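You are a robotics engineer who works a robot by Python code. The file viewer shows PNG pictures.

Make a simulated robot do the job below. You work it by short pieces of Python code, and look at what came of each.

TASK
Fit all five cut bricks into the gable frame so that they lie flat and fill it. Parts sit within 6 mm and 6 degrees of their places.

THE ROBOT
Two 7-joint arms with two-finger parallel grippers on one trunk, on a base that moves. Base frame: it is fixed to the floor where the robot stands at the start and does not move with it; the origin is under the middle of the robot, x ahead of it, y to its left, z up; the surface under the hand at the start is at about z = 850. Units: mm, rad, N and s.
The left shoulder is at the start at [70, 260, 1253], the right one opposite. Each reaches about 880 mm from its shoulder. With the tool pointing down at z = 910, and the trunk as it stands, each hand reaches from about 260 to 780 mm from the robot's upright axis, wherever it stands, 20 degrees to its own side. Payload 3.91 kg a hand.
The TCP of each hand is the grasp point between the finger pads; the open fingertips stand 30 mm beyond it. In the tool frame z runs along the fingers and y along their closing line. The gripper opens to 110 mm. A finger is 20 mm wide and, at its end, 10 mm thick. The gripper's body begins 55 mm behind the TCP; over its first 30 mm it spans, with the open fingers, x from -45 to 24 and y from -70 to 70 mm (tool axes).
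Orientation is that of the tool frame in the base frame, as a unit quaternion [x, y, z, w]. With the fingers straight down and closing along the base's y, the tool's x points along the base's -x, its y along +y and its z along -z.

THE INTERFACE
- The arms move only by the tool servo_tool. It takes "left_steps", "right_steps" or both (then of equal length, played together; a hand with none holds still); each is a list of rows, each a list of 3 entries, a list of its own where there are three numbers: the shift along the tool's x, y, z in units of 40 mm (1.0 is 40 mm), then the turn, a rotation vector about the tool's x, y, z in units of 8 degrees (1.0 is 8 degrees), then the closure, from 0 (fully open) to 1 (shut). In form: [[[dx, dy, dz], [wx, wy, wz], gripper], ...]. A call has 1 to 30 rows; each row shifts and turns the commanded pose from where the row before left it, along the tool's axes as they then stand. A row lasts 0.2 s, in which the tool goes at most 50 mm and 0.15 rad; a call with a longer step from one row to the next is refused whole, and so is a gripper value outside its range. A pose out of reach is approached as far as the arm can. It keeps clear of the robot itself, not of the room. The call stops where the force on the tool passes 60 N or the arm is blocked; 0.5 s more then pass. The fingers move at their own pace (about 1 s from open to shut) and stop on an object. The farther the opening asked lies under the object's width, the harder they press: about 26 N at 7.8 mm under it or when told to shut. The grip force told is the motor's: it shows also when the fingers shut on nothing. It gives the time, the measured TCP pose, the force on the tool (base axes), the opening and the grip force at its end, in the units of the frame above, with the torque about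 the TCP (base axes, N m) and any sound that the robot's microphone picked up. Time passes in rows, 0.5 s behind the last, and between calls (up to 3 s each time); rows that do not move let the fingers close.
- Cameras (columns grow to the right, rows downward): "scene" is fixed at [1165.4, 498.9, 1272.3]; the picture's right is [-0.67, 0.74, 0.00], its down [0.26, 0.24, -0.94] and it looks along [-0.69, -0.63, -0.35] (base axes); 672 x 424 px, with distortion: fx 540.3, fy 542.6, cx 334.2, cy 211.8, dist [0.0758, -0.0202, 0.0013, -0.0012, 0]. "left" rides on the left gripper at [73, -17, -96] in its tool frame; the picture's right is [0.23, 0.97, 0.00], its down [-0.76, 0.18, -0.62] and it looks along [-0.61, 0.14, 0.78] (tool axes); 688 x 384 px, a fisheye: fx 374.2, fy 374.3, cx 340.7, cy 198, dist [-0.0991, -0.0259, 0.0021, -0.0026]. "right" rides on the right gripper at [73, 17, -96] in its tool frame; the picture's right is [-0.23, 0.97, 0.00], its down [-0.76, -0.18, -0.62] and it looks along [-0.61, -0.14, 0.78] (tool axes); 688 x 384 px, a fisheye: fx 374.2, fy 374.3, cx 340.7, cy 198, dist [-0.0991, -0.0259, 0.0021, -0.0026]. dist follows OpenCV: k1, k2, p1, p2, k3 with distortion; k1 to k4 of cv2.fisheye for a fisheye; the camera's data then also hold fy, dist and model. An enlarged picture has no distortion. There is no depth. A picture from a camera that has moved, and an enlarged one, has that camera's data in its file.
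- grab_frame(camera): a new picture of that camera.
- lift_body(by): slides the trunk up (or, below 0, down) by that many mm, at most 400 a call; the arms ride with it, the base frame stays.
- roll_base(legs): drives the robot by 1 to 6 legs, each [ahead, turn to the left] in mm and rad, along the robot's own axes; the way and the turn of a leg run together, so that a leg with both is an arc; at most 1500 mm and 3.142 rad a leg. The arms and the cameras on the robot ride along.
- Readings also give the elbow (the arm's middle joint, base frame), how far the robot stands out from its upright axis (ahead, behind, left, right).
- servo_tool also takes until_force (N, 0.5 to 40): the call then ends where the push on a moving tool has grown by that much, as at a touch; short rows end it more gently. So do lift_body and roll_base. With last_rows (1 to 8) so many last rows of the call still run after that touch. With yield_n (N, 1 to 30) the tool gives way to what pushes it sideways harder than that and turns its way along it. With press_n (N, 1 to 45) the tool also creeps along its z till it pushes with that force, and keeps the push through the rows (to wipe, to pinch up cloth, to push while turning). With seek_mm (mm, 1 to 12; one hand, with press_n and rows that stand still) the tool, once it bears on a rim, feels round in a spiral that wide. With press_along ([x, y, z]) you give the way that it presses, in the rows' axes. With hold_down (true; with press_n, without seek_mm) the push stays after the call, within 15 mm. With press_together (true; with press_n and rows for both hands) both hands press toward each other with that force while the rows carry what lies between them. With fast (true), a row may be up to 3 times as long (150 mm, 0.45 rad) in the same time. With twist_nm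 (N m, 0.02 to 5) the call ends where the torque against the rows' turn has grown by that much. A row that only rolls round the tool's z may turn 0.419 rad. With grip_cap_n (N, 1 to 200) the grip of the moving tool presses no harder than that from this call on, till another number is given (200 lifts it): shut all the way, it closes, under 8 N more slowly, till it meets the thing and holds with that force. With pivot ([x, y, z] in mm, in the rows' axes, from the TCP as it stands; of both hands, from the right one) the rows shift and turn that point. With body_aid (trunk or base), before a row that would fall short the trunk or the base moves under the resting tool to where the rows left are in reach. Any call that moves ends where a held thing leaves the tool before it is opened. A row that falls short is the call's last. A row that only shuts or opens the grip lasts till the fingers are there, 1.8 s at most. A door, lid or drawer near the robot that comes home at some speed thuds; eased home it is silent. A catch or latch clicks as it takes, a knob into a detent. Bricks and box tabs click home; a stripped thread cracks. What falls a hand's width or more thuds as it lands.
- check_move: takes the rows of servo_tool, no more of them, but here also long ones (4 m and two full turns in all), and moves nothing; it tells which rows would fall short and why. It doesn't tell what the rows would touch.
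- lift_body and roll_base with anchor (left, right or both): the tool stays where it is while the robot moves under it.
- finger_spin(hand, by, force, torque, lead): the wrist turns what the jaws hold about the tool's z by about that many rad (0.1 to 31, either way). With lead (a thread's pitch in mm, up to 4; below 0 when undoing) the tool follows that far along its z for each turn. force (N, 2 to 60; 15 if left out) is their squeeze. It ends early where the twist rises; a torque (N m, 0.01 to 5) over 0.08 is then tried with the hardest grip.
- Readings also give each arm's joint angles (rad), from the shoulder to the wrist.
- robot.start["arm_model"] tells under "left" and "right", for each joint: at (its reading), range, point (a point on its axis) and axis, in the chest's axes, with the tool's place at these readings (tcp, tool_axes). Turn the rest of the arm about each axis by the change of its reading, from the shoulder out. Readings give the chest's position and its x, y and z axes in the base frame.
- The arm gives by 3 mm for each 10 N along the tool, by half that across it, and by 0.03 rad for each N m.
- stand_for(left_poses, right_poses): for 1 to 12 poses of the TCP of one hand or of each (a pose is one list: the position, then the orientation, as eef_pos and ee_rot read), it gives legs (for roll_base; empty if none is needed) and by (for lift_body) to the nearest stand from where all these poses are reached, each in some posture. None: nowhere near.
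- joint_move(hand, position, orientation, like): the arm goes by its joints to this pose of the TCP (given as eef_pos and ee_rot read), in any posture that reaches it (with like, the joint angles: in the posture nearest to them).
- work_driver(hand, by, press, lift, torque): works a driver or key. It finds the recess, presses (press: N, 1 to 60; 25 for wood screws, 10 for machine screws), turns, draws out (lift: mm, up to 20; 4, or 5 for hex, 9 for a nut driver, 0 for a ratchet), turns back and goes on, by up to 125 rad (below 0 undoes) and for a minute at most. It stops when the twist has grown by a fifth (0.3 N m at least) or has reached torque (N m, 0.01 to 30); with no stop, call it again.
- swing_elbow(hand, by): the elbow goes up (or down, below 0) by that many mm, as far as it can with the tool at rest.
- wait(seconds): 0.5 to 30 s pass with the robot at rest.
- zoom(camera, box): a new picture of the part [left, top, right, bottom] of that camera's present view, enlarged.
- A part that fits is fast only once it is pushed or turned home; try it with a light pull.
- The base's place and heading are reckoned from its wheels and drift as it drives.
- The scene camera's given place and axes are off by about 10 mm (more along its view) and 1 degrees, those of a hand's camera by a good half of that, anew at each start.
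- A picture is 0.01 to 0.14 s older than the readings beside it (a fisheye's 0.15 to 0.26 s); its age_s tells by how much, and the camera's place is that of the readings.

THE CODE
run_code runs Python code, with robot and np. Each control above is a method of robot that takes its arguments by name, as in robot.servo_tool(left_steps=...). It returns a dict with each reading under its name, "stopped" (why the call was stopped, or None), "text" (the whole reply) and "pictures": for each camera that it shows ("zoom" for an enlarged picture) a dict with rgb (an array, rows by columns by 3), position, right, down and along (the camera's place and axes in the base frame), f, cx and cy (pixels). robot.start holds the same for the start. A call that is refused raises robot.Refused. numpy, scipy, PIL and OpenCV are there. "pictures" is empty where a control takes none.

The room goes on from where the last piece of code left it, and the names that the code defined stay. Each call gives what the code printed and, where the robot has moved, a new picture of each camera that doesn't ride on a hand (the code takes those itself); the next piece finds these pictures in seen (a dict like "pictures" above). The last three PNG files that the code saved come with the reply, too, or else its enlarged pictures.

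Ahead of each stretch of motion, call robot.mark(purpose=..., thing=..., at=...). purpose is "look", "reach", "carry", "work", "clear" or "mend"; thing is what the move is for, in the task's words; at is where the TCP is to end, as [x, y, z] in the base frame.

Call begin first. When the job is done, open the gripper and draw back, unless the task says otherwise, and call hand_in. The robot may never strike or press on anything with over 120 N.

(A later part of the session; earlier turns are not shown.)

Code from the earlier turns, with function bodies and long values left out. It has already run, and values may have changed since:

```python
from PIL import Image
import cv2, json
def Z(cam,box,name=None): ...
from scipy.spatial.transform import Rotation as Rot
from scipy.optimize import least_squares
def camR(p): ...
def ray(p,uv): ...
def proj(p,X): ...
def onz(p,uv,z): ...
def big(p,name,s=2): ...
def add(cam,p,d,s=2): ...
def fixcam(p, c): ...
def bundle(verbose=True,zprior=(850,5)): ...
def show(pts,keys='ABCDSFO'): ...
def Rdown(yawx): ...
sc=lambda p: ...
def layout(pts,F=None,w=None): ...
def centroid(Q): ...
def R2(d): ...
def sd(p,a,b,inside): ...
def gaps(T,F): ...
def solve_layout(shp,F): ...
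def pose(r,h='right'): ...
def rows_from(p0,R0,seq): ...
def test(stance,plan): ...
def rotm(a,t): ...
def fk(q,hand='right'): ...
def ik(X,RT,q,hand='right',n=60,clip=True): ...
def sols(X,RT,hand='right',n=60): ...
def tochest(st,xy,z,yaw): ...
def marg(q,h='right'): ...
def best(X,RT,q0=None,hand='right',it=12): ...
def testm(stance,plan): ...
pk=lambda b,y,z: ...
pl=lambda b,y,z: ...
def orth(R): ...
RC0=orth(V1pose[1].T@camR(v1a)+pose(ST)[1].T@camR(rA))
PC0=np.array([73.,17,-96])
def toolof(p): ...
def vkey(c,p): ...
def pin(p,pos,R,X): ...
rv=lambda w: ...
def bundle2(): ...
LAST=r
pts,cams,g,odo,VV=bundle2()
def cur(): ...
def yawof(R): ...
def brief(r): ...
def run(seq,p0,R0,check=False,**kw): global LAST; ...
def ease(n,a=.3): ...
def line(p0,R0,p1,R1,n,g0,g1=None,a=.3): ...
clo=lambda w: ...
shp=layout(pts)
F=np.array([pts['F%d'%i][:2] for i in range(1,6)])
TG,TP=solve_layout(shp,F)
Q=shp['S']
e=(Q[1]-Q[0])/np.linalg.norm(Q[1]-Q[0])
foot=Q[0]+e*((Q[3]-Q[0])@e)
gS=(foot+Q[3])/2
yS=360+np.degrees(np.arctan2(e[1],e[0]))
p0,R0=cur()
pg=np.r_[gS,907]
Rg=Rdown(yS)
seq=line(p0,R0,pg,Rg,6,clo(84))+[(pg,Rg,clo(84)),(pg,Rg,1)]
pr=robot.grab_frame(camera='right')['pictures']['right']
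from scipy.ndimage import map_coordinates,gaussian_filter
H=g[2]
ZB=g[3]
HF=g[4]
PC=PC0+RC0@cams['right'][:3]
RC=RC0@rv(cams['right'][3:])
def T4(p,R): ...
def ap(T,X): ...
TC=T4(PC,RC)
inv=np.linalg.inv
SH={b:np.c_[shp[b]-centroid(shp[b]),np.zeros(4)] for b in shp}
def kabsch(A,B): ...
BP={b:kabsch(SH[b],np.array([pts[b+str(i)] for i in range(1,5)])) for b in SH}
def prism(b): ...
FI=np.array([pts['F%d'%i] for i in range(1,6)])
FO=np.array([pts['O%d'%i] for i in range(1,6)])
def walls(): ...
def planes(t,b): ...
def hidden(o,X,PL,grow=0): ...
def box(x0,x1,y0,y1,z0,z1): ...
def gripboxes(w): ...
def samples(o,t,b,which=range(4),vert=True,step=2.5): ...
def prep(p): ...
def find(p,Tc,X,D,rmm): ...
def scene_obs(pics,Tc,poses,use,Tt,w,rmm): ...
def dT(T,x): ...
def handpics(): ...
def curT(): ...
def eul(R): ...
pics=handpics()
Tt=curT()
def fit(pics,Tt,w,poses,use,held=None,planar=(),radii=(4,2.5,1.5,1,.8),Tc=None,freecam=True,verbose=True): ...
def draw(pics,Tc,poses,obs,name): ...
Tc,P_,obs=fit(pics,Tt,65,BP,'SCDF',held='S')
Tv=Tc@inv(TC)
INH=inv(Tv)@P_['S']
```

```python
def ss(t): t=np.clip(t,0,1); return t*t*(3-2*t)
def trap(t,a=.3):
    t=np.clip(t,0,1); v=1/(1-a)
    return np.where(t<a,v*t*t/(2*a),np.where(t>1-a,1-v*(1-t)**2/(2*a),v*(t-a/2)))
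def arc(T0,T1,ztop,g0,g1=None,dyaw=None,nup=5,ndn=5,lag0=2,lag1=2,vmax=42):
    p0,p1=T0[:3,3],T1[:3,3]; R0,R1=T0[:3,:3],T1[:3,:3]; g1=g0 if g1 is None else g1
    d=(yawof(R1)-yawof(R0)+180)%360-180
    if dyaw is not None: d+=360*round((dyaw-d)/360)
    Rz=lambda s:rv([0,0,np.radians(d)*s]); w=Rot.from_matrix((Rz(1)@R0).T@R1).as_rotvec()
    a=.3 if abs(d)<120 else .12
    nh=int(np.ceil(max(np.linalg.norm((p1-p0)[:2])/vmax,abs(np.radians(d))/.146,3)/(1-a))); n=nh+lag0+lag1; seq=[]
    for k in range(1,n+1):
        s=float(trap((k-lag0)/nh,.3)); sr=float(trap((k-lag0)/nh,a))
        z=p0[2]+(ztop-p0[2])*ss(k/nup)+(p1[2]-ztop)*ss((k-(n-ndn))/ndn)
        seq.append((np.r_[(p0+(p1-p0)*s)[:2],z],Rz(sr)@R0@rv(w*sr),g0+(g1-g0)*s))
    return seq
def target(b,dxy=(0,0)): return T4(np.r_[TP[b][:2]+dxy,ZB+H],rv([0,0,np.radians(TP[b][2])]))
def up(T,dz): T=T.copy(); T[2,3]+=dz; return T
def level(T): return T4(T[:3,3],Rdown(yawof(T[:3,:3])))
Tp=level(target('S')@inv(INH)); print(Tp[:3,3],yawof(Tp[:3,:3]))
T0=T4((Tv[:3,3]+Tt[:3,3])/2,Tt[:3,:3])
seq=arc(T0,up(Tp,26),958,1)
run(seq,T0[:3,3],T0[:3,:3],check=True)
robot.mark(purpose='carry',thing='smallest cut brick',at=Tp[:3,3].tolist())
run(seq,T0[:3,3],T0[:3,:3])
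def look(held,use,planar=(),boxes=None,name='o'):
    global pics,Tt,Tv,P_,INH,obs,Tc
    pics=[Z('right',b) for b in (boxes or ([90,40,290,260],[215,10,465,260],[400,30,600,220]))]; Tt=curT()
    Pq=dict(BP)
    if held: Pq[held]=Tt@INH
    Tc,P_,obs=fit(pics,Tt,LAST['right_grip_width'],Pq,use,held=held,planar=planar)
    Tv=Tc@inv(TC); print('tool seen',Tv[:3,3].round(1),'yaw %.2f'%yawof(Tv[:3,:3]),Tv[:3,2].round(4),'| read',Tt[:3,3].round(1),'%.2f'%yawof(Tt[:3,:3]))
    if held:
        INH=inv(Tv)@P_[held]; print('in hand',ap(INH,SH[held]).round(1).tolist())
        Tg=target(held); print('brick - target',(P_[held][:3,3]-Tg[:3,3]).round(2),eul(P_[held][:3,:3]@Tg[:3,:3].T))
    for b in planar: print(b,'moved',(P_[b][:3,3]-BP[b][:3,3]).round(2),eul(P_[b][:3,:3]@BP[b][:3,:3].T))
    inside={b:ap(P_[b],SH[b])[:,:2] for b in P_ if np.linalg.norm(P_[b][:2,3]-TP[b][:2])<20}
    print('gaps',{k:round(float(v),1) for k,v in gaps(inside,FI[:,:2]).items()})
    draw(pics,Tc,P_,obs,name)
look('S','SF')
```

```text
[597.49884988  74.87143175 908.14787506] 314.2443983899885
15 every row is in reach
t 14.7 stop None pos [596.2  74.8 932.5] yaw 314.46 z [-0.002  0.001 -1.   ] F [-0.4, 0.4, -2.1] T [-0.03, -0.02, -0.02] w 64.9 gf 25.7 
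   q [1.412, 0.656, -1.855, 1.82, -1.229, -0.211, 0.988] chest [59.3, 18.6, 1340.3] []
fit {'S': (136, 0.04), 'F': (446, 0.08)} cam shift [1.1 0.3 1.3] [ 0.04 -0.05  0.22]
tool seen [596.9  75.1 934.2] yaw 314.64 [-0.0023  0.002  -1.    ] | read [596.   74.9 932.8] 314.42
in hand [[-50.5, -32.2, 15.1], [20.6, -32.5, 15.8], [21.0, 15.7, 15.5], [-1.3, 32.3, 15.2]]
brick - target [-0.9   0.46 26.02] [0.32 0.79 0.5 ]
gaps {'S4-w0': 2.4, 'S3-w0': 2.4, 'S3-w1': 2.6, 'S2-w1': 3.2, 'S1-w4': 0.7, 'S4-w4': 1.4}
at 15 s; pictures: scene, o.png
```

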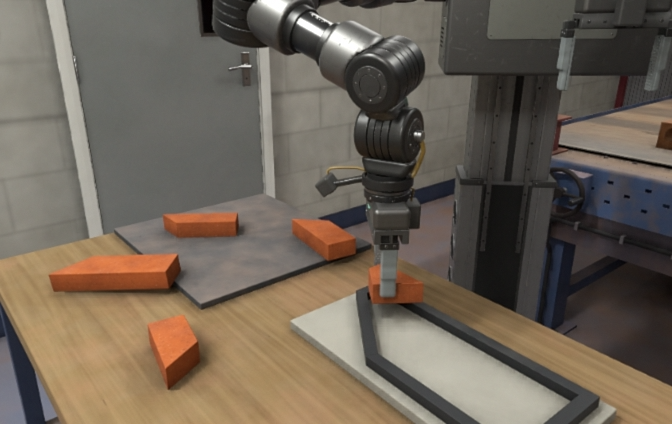

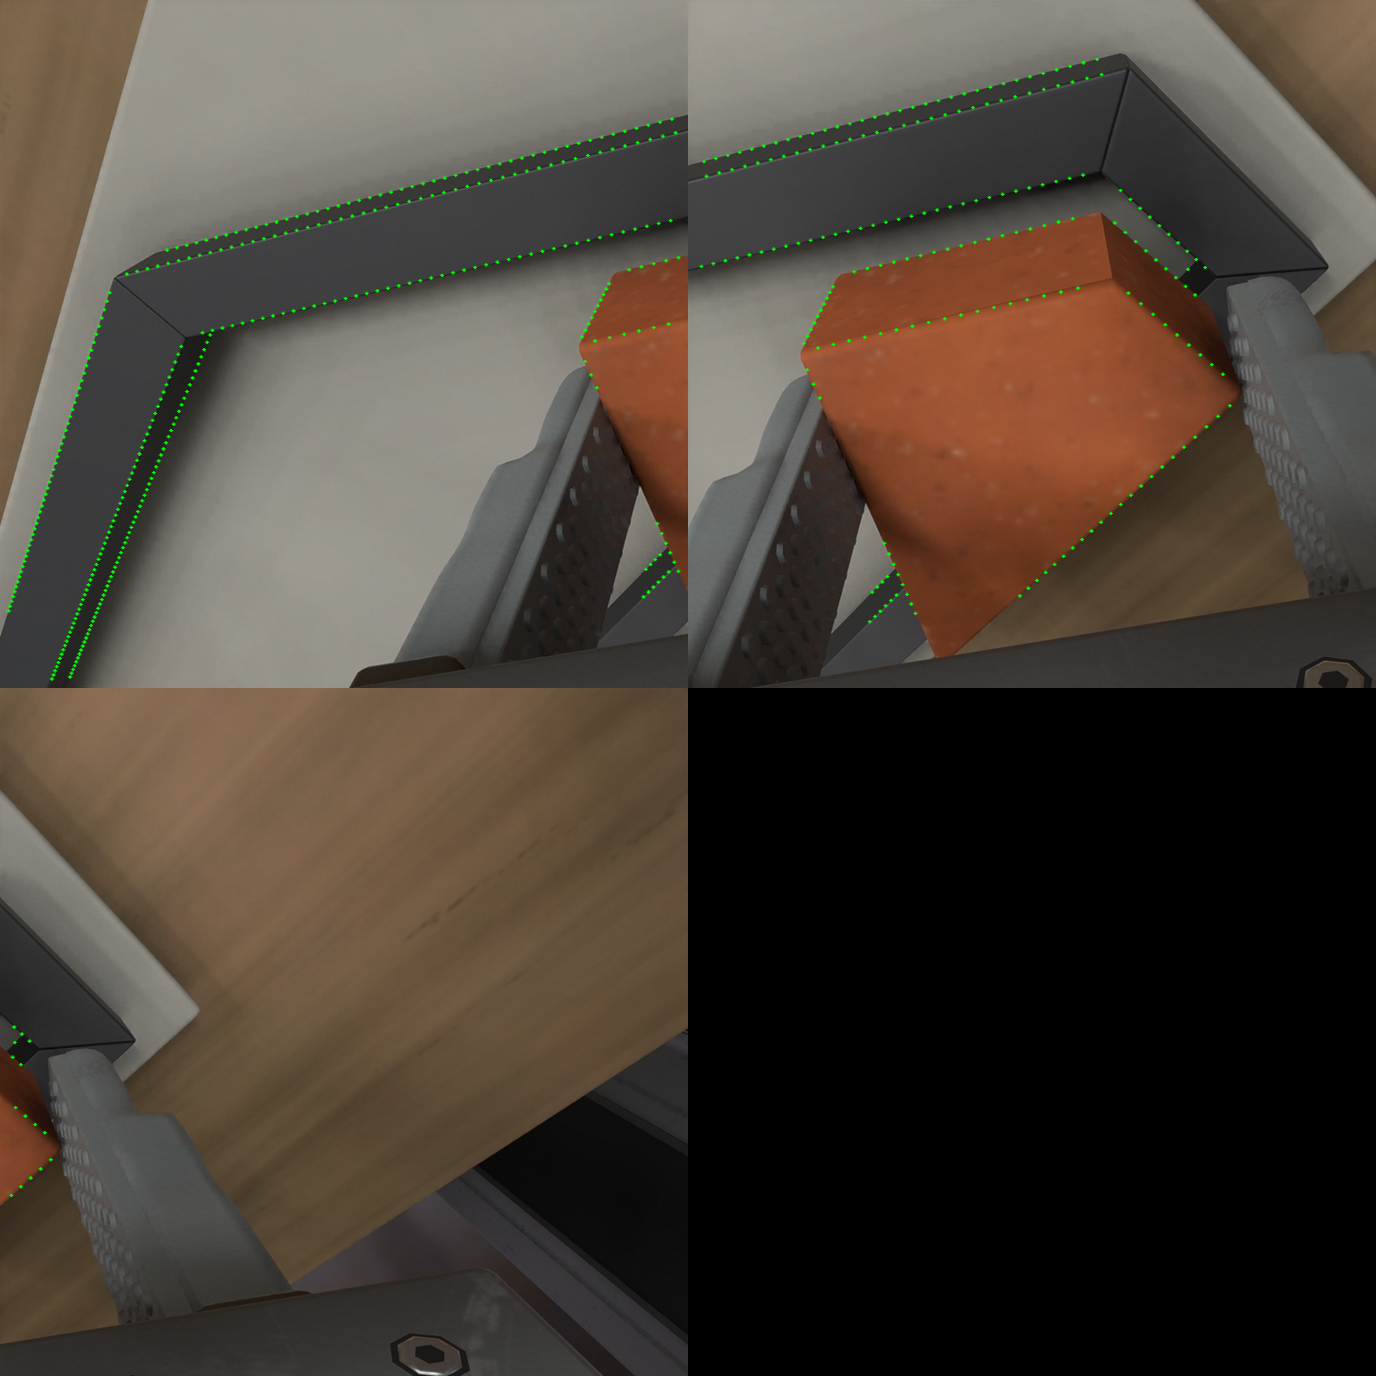

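```python
def lower(T0,T1,dzs,ncorr=2,grip=1):
    p0,p1=T0[:3,3],T1[:3,3]; w=Rot.from_matrix(T1[:3,:3]@T0[:3,:3].T).as_rotvec(); seq=[]; z=p0[2]
    for k,d in enumerate(dzs,1):
        s=min(1,k/ncorr); z-=d
        seq.append((np.r_[(p0+(p1-p0)*s)[:2],z],rv(w*s)@T0[:3,:3],grip))
    return seq
def toolfor(b,dxy=(0,0)):
    Tg=target(b,dxy); T=level(Tg@inv(INH)); mid=np.array([0,0,-H/2]); T[:3,3]+=ap(Tg,mid)-ap(T@INH,mid); return T
Tp=toolfor('S',(-.1,-.3)); print(Tp[:3,3],yawof(Tp[:3,:3]))
run(lower(Tv,Tp,[5,5,5,4,3,2,1,1,1,1]),Tv[:3,3],Tv[:3,:3],until_force=4)
look('S','SF')
big(Z('scene',[340,265,450,345]),'s')
```

```text
[597.74831368  74.36706015 908.16632739] 314.13858676464736
t 17.3 stop stopped in row 10 (right hand): the force on the tool changed by as much as was asked; the commanded pose now lies on the row's line, as far along as the tool got pos [598.3  72.7 909.6] yaw 313.95 z [-0.006  0.002 -1.   ] F [-1.0, 0.5, -1.4] T [-0.04, -0.01, 0.04] w 64.9 gf 26.1 
   q [1.365, 0.649, -1.862, 1.768, -1.189, -0.237, 0.949] chest [59.2, 18.6, 1340.3] []
fit {'S': (104, 0.07), 'F': (345, 0.06)} cam shift [ 1.8  3.8 -4.7] [-0.05 -0.16  0.34]
tool seen [600.4  77.2 904.6] yaw 314.25 [-0.0011  0.0009 -1.    ] | read [598.7  73.7 909.5] 313.91
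in hand [[-50.5, -32.5, 14.7], [20.5, -32.3, 16.0], [20.6, 15.8, 16.2], [-1.8, 32.3, 15.8]]
brick - target [ 2.5   2.62 -3.79] [ 0.92  0.63 -0.22]
gaps {'S4-w0': 5.3, 'S3-w0': 5.0, 'S3-w1': 2.1, 'S2-w1': 2.1, 'S1-w4': 4.3, 'S4-w4': 4.0}
at 17 s; pictures: scene, o.png, s.png
```

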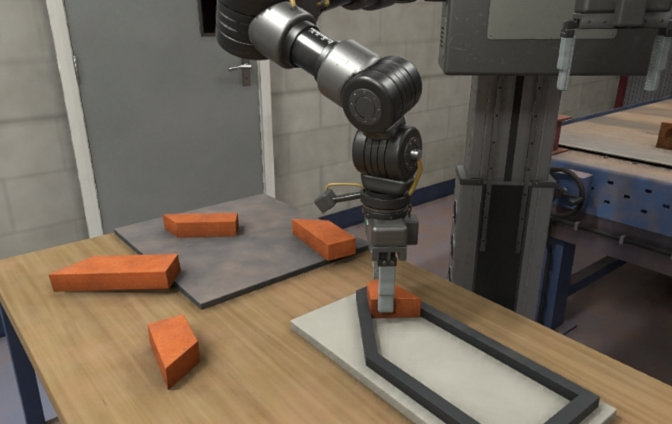

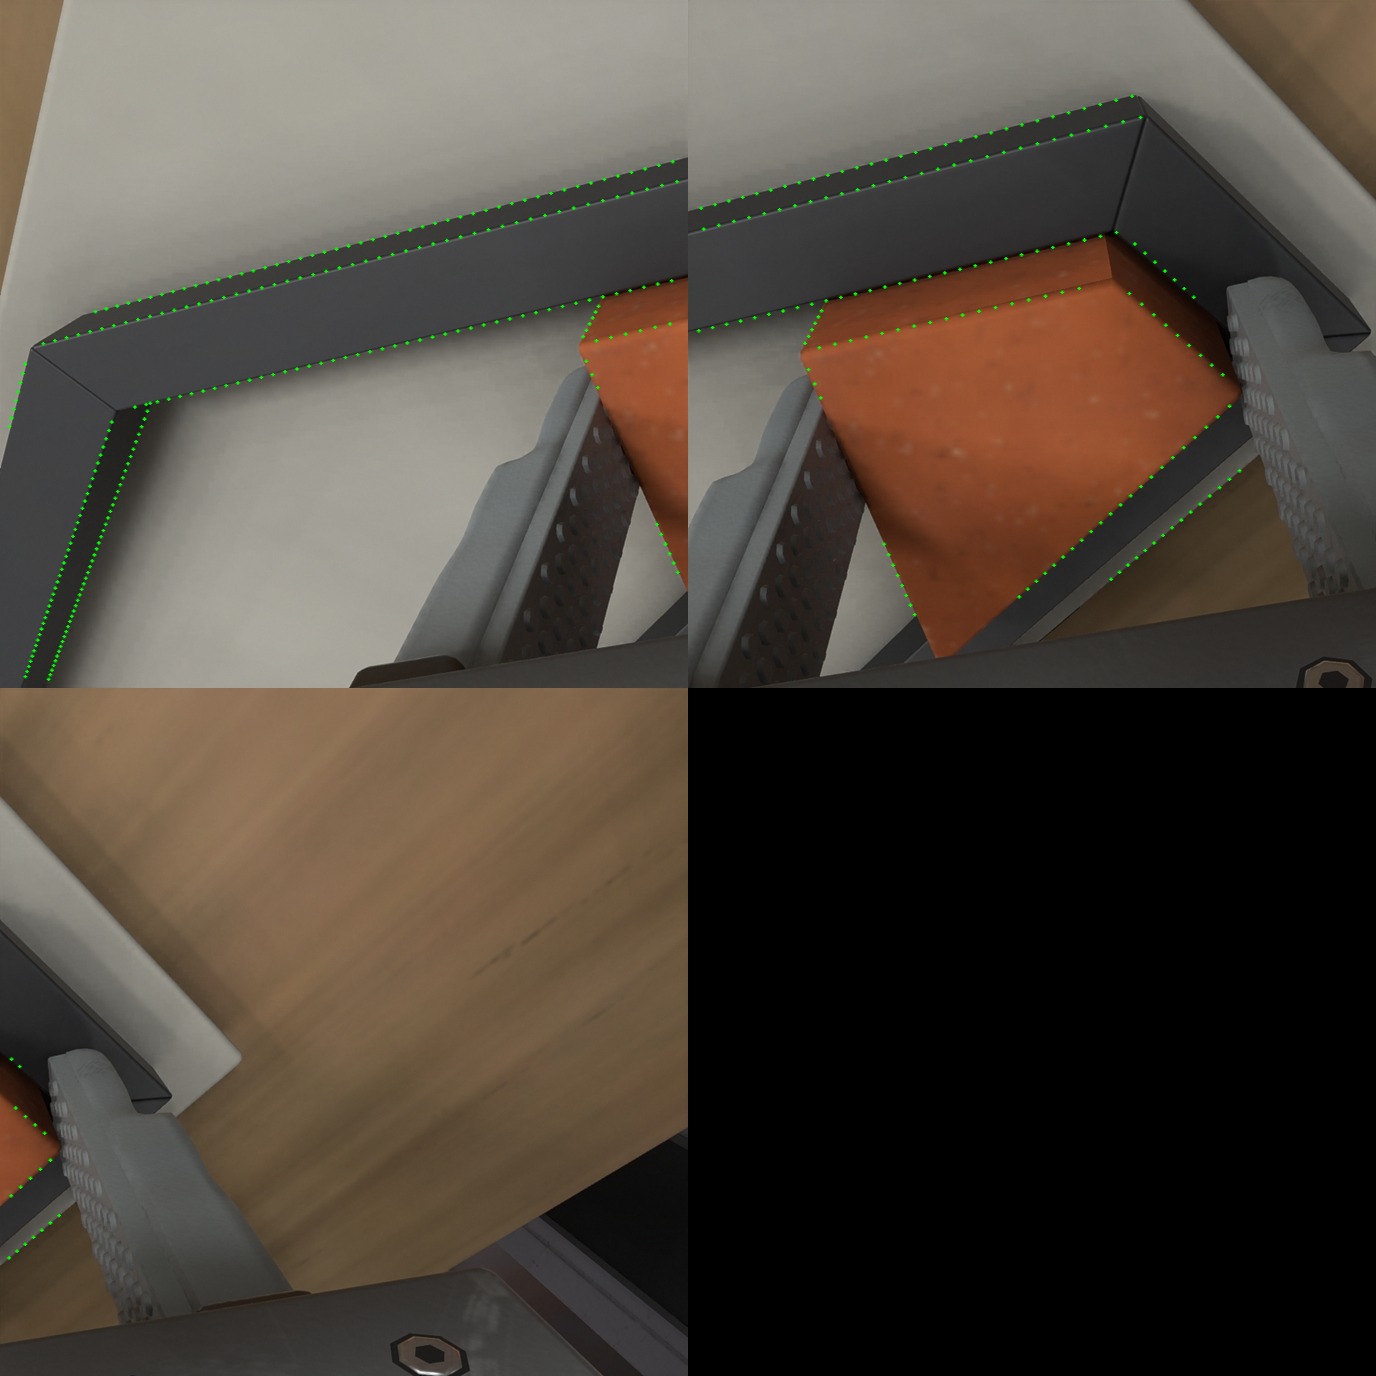

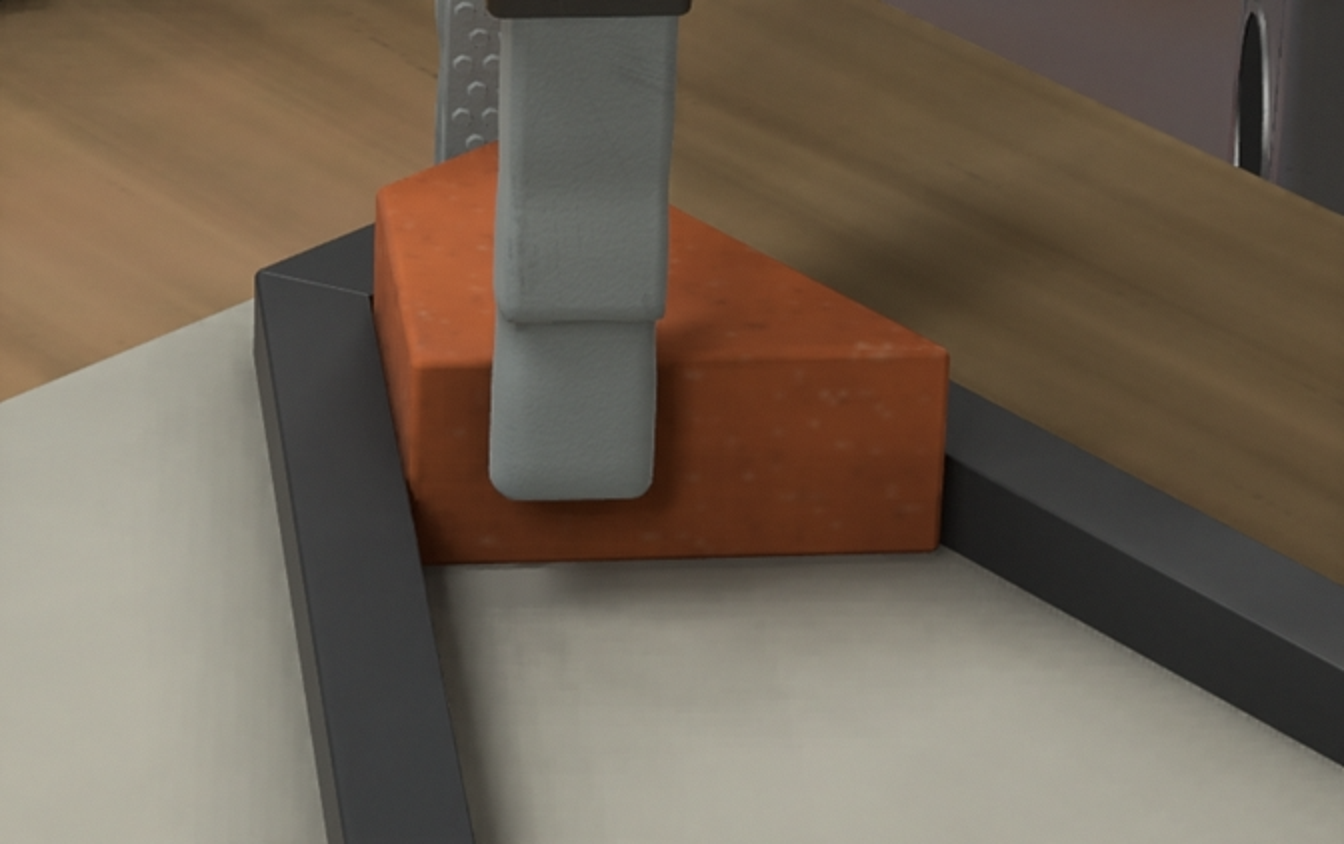

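```python
def gripboxes(w): return [box(-10.8,10.8,w/2-.9,w/2+11,0,30.8),box(-10.8,10.8,-w/2-11,-w/2+.9,0,30.8),box(-11.5,11.5,w/2-.9,w/2+16,-56,2),box(-11.5,11.5,-w/2-16,-w/2+.9,-56,2),box(-45,21.6,-72,72,-200,-55)]
def find(p,Tc,X,D,rmm,kind):
    c=ap(inv(Tc),X); ok=c[:,2]>20
    uv=pin(p,Tc[:3,3],Tc[:3,:3],X); t=pin(p,Tc[:3,3],Tc[:3,:3],X+D*.5)-uv; t/=np.linalg.norm(t,axis=1,keepdims=True)+1e-9; n=np.c_[-t[:,1],t[:,0]]
    hh,ww=p['rgb'].shape[:2]; ok&=(uv[:,0]>8)&(uv[:,0]<ww-8)&(uv[:,1]>8)&(uv[:,1]<hh-8)
    idx=np.where(ok)[0]
    if not len(idx): return idx,np.zeros((0,2)),np.zeros((0,2)),np.zeros(0)
    uv,n,t=uv[idx],n[idx],t[idx]; sc_=p['f']/c[idx,2]; rp=np.maximum(rmm*sc_,2.5); M=rp.max()
    s=np.arange(-M-4,M+4.01,.5); G=0; C=[]
    for ch in prep(p):
        pr_=0
        for o in (-3,0,3):
            q=uv[:,None]+n[:,None]*s[None,:,None]+t[:,None]*o
            pr_=pr_+map_coordinates(ch,[q[...,1],q[...,0]],order=1,mode='nearest')/3
        G=G+(np.gradient(pr_,axis=1)*2)**2; C.append(pr_**2/255)
    m=((C[1]<105)&(C[0]<C[2]*1.2+4)) if kind=='F' else (C[0]>C[1]*1.55)
    m=np.roll(m,6,1)|np.roll(m,-6,1)
    G=gaussian_filter(np.sqrt(G),(0,1)); Gm=np.where((np.abs(s)[None]<=rp[:,None])&m,G,0); k=Gm.argmax(1).clip(1,len(s)-2); a=np.arange(len(k))
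    y0,y1,y2=G[a,k-1],G[a,k],G[a,k+1]; good=(Gm[a,k]>3.5)&(y1>=y0)&(y1>=y2)
    off=s[k]+.25*(y0-y2)/(y0-2*y1+y2-1e-9)
    return idx[good],(uv+n*off[:,None])[good],n[good],sc_[good]
def scene_obs(pics,Tc,poses,use,Tt,w,rmm):
    o=Tc[:3,3]; obs=[]
    solids={b:[tuple(ap(poses[b],v) for v in prism(b))] for b in poses}; solids['F']=walls()
    PLs=[(b,planes(*s)) for b in solids for s in solids[b]]+[('G',planes(ap(Tt,t),ap(Tt,b))) for t,b in gripboxes(w)]
    for b in use:
        for si,s in enumerate(solids[b]):
            X,D,I=samples(o,*s,which=(0,2),vert=False) if b=='F' else samples(o,*s)
            if not len(X): continue
            v=np.ones(len(X),bool)
            for ob,PL in PLs: v&=~hidden(o,X,PL,-.1 if ob==b else .5)
            X,D,I=X[v],D[v],I[v]
            if not len(X): continue
            for p in pics:
                i,uv,n,sc_=find(p,Tc,X,D,rmm,b)
                if len(i): obs.append((b,p,X[i] if b=='F' else ap(inv(poses[b]),X[i]),uv,n,sc_,I[i]+100*si))
    return obs
LOG=[]
def look(held,use,planar=(),boxes=None,name='o',guess=None,radii=(3,2,1.5,1,.8)):
    global pics,Tt,Tv,P_,INH,obs,Tc
    pics=[Z('right',b) for b in (boxes or ([90,40,290,260],[215,10,465,260],[400,30,600,220]))]; Tt=curT()
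    Tq=Tt if guess is None else T4((Tt[:3,3]+guess[:3,3])/2,orth(Tt[:3,:3]+guess[:3,:3]))
    Pq=dict(BP)
    if held: Pq[held]=Tq@INH
    Tc,P_,obs=fit(pics,Tq,LAST['right_grip_width'],Pq,use,held=held,planar=planar,radii=radii)
    Tv=Tc@inv(TC); print('tool seen',Tv[:3,3].round(1),'yaw %.2f'%yawof(Tv[:3,:3]),Tv[:3,2].round(4),'| read',Tt[:3,3].round(1),'%.2f'%yawof(Tt[:3,:3]))
    if held:
        INH=inv(Tv)@P_[held]; print('in hand',ap(INH,SH[held]).round(1).tolist())
        Tg=target(held); print('brick - target',(P_[held][:3,3]-Tg[:3,3]).round(2),eul(P_[held][:3,:3]@Tg[:3,:3].T))
    for b in planar: print(b,'moved',(P_[b][:3,3]-BP[b][:3,3]).round(2),eul(P_[b][:3,:3]@BP[b][:3,:3].T))
    inside={b:ap(P_[b],SH[b])[:,:2] for b in P_ if np.linalg.norm(P_[b][:2,3]-TP[b][:2])<20}
    print('gaps',{k:round(float(v),1) for k,v in gaps(inside,FI[:,:2]).items()})
    draw(pics,Tc,P_,obs,name); LOG.append(dict(pics=pics,Tc=Tc,P=P_,Tt=Tt,w=LAST['right_grip_width'],held=held))
look('S','SF',guess=Tp)
```

```text
fit {'S': (112, 0.03), 'F': (396, 0.07)} cam shift [ 0.7  0.  -0.9] [0.12 0.11 0.17]
tool seen [598.5  74.1 908.1] yaw 314.20 [-0.0038  0.0029 -1.    ] | read [598.7  73.7 909.5] 313.91
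in hand [[-50.4, -32.2, 15.2], [20.6, -32.4, 15.7], [21.0, 15.7, 15.4], [-1.4, 32.4, 15.1]]
brick - target [ 0.75 -0.56  0.03] [ 0.24  0.83 -0.02]
gaps {'S4-w0': 1.9, 'S3-w0': 1.6, 'S3-w1': 1.0, 'S2-w1': 1.1, 'S1-w4': 2.9, 'S4-w4': 2.9}
at 17 s; pictures: o.png
```

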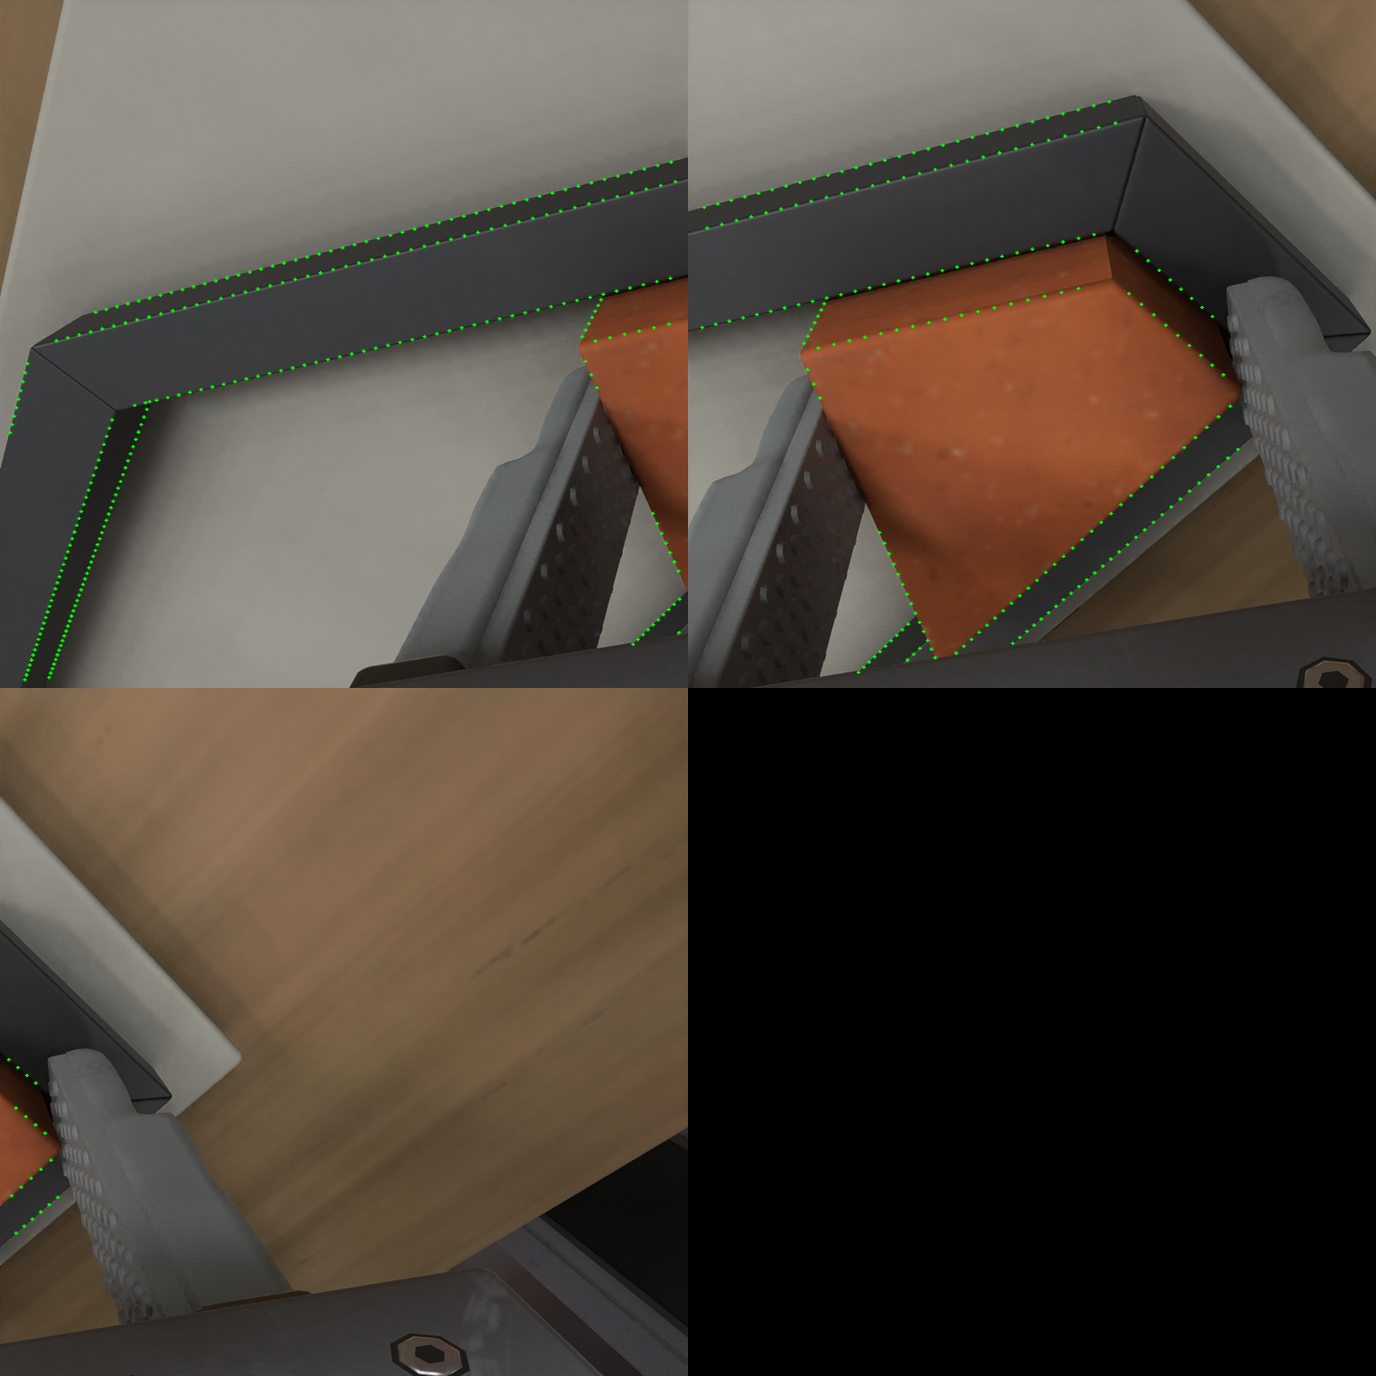

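```python
def settle(b):
    T=P_[b]; yaw=np.arctan2(T[1,0],T[0,0]); m=ap(T,np.array([0,0,-H/2]))
    BP[b]=T4(np.r_[m[:2],ZB+H],rv([0,0,yaw]))
settle('S')
def grasp(b,depth,yaw_near):
    Q=SH[b]; e=(Q[0]-Q[3])+(Q[1]-Q[2]); e/=np.linalg.norm(e); n=np.array([-e[1],e[0],0]); c=n*(Q.mean(0)@n)
    if (BP[b][:3,:3]@e)[:2]@R2(yaw_near)[:,0]<0: e=-e
    z=np.array([0,0,-1.]); return BP[b]@T4(c+[0,0,30-depth],np.array([e,np.cross(z,e),z]).T)
Tg=grasp('C',18,316); print(Tg[:3,3],yawof(Tg[:3,:3]))
T0=Tv.copy()
robot.mark(purpose='clear',thing='smallest cut brick',at=up(T0,30)[:3,3].tolist())
run([(T0[:3,3],T0[:3,:3],clo(75))],T0[:3,3],T0[:3,:3])
robot.mark(purpose='reach',thing='long narrow cut brick',at=Tg[:3,3].tolist())
Th=up(Tg,45)
seq=arc(T0,Th,965,clo(75),clo(68),lag0=3,lag1=1)
run(seq,T0[:3,3],T0[:3,:3],check=True)
run(seq,T0[:3,3],T0[:3,:3])
look(None,'C',boxes=([100,0,290,200],[215,0,465,250],[280,0,400,60]),guess=Th)
```

```text
[ 607.08824684 -360.31693151  903.01107417] 316.37457233224694
t 17.8 stop None pos [598.4  72.8 909.6] yaw 313.95 z [-0.006  0.002 -1.   ] F [1.5, -0.2, 0.0] T [0.01, 0.01, 0.04] w 75.0 gf 0.1 
   q [1.365, 0.649, -1.862, 1.766, -1.189, -0.237, 0.948] chest [59.0, 18.6, 1340.3] ['left_mean force: [0.13, -0.5, 0.13]', 'right_mean force: [-0.02, -0.04, -0.44]']
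19 every row is in reach
t 22.0 stop None pos [ 601.3 -361.8  951.8] yaw 316.21 z [-0.001 -0.002 -1.   ] F [-0.2, 0.3, 0.2] T [0.04, 0.01, 0.02] w 69.3 gf 0.1 
   q [1.459, 1.782, -1.976, 1.901, -1.075, -0.14, -0.106] chest [58.0, 17.6, 1337.9] []
fit {'C': (166, 0.12)} cam shift [-1.  -1.  -0.2] [-0.    0.14  0.15]
tool seen [ 602.7 -362.   949.6] yaw 316.44 [-0.0025 -0.0014 -1.    ] | read [ 601.  -361.4  951.3] 316.20
gaps {'S4-w0': 1.9, 'S3-w0': 1.6, 'S3-w1': 1.2, 'S2-w1': 1.3, 'S1-w4': 2.7, 'S4-w4': 2.6}
at 22 s; pictures: scene, o.png
```

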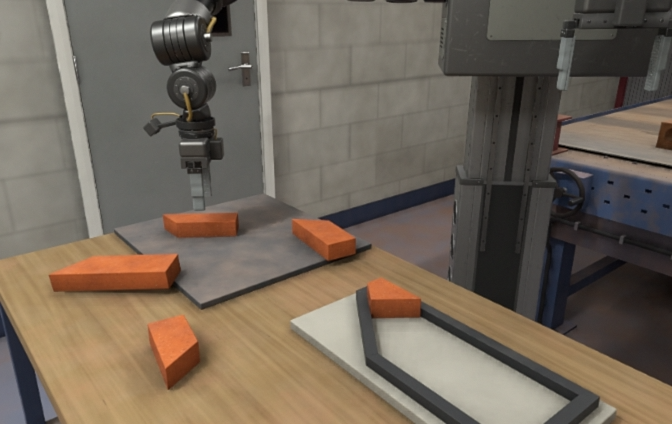

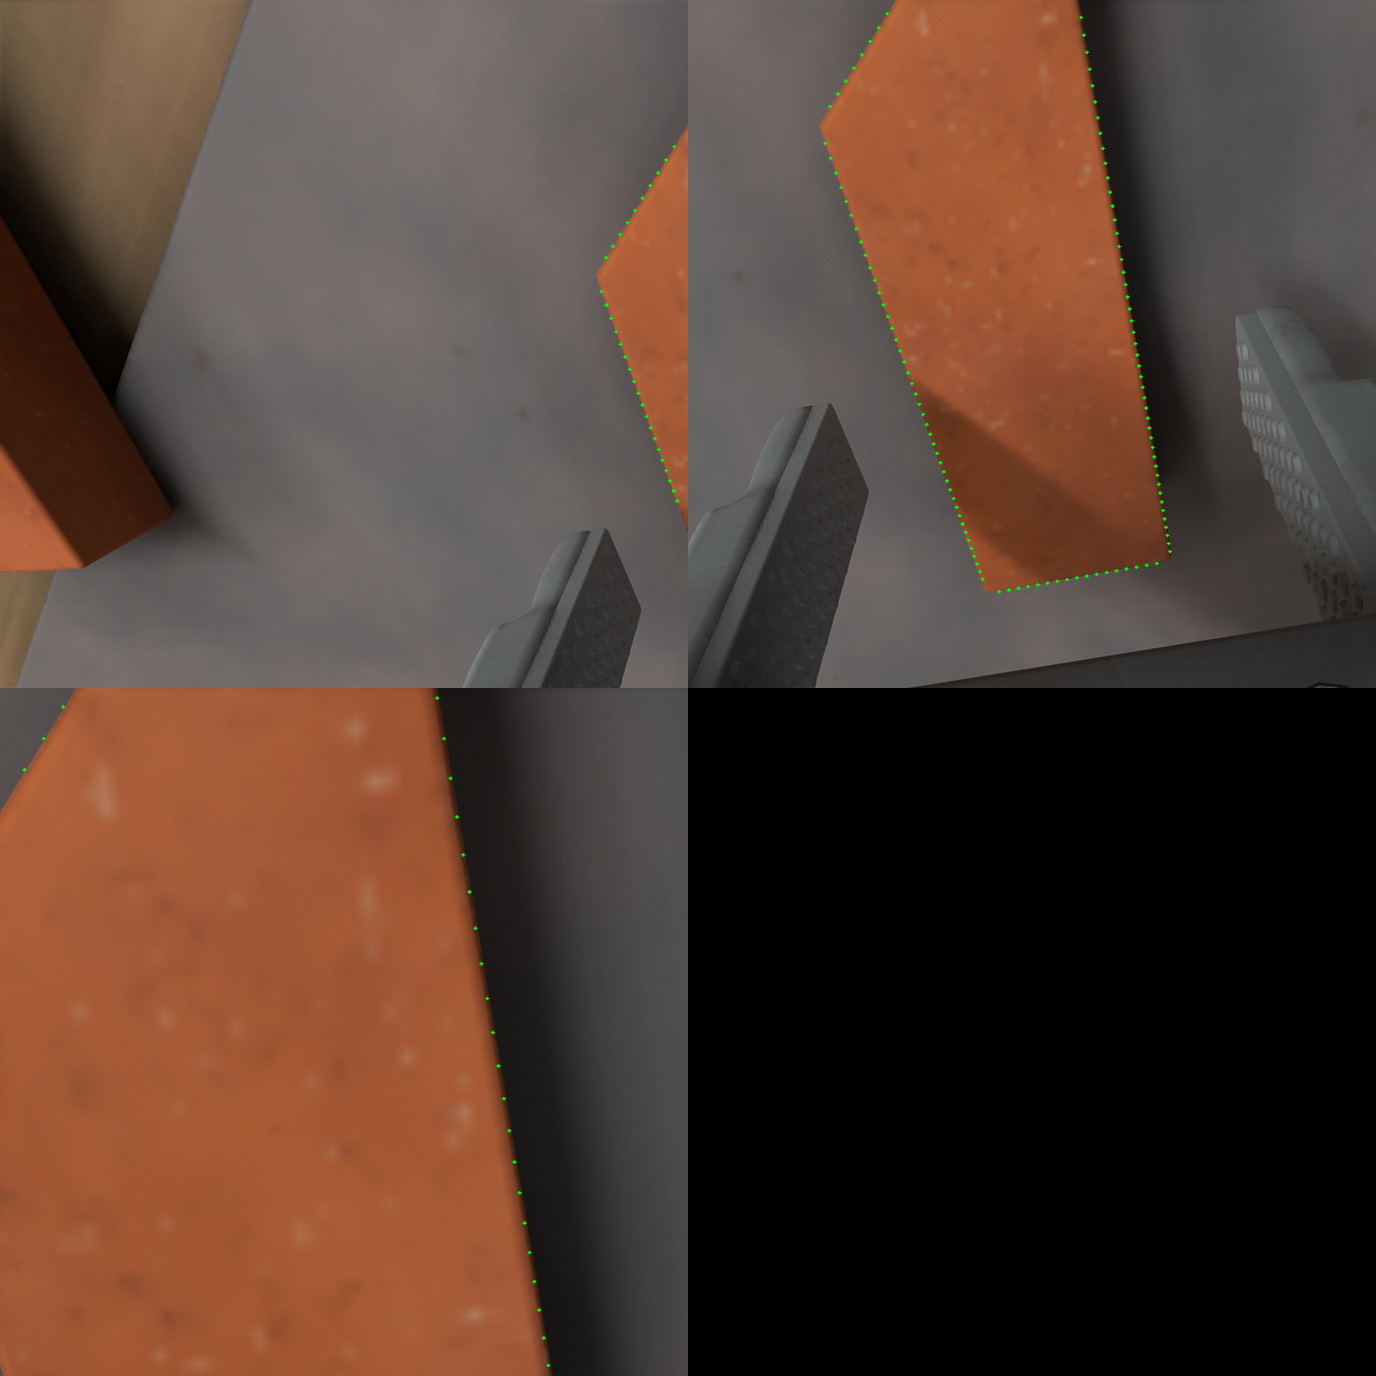

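```python
T0=T4(Tv[:3,3]*.7+Tt[:3,3]*.3,orth(Tv[:3,:3]*.7+.3*Tt[:3,:3]))
pg,Rg=Tg[:3,3],Tg[:3,:3]
seq=line(T0[:3,3],T0[:3,:3],pg,Rg,5,clo(68))+[(pg,Rg,clo(68)),(pg,Rg,1)]
run(seq,T0[:3,3],T0[:3,:3])
INH=inv(Tg)@BP['C']
look('C','CA',boxes=([60,40,200,220],[215,0,465,250],[250,150,450,260]),guess=Tg)
```

```text
t 25.2 stop None pos [ 607.7 -360.8  905.5] yaw 316.21 z [-0.001 -0.002 -1.   ] F [-0.5, -0.3, 0.0] T [-0.2, -0.1, -0.03] w 47.9 gf 26.1 
   q [1.384, 1.681, -2.107, 1.806, -0.862, -0.136, -0.115] chest [58.3, 17.3, 1337.9] ['left_mean force: [-0.07, -0.04, 0.04]', 'right_mean force: [-0.37, 0.2, -0.04]']
fit {'C': (88, 0.01), 'A': (60, 0.12)} cam shift [ 0.9 -0.4  0.6] [-0.05 -0.04 -0.02]
tool seen [ 608.7 -361.1  904.5] yaw 316.22 [ 0.0003 -0.0018 -1.    ] | read [ 608.4 -360.8  904.9] 316.12
in hand [[80.7, 24.1, 12.6], [45.3, -23.4, 11.9], [-65.1, -23.2, 9.9], [-65.1, 23.5, 10.0]]
brick - target [ -37.17 -543.82    0.57] [  -0.98    1.02 -178.13]
gaps {'S4-w0': 1.9, 'S3-w0': 1.6, 'S3-w1': 1.2, 'S2-w1': 1.3, 'S1-w4': 2.7, 'S4-w4': 2.6}
at 25 s; pictures: scene, o.png
```

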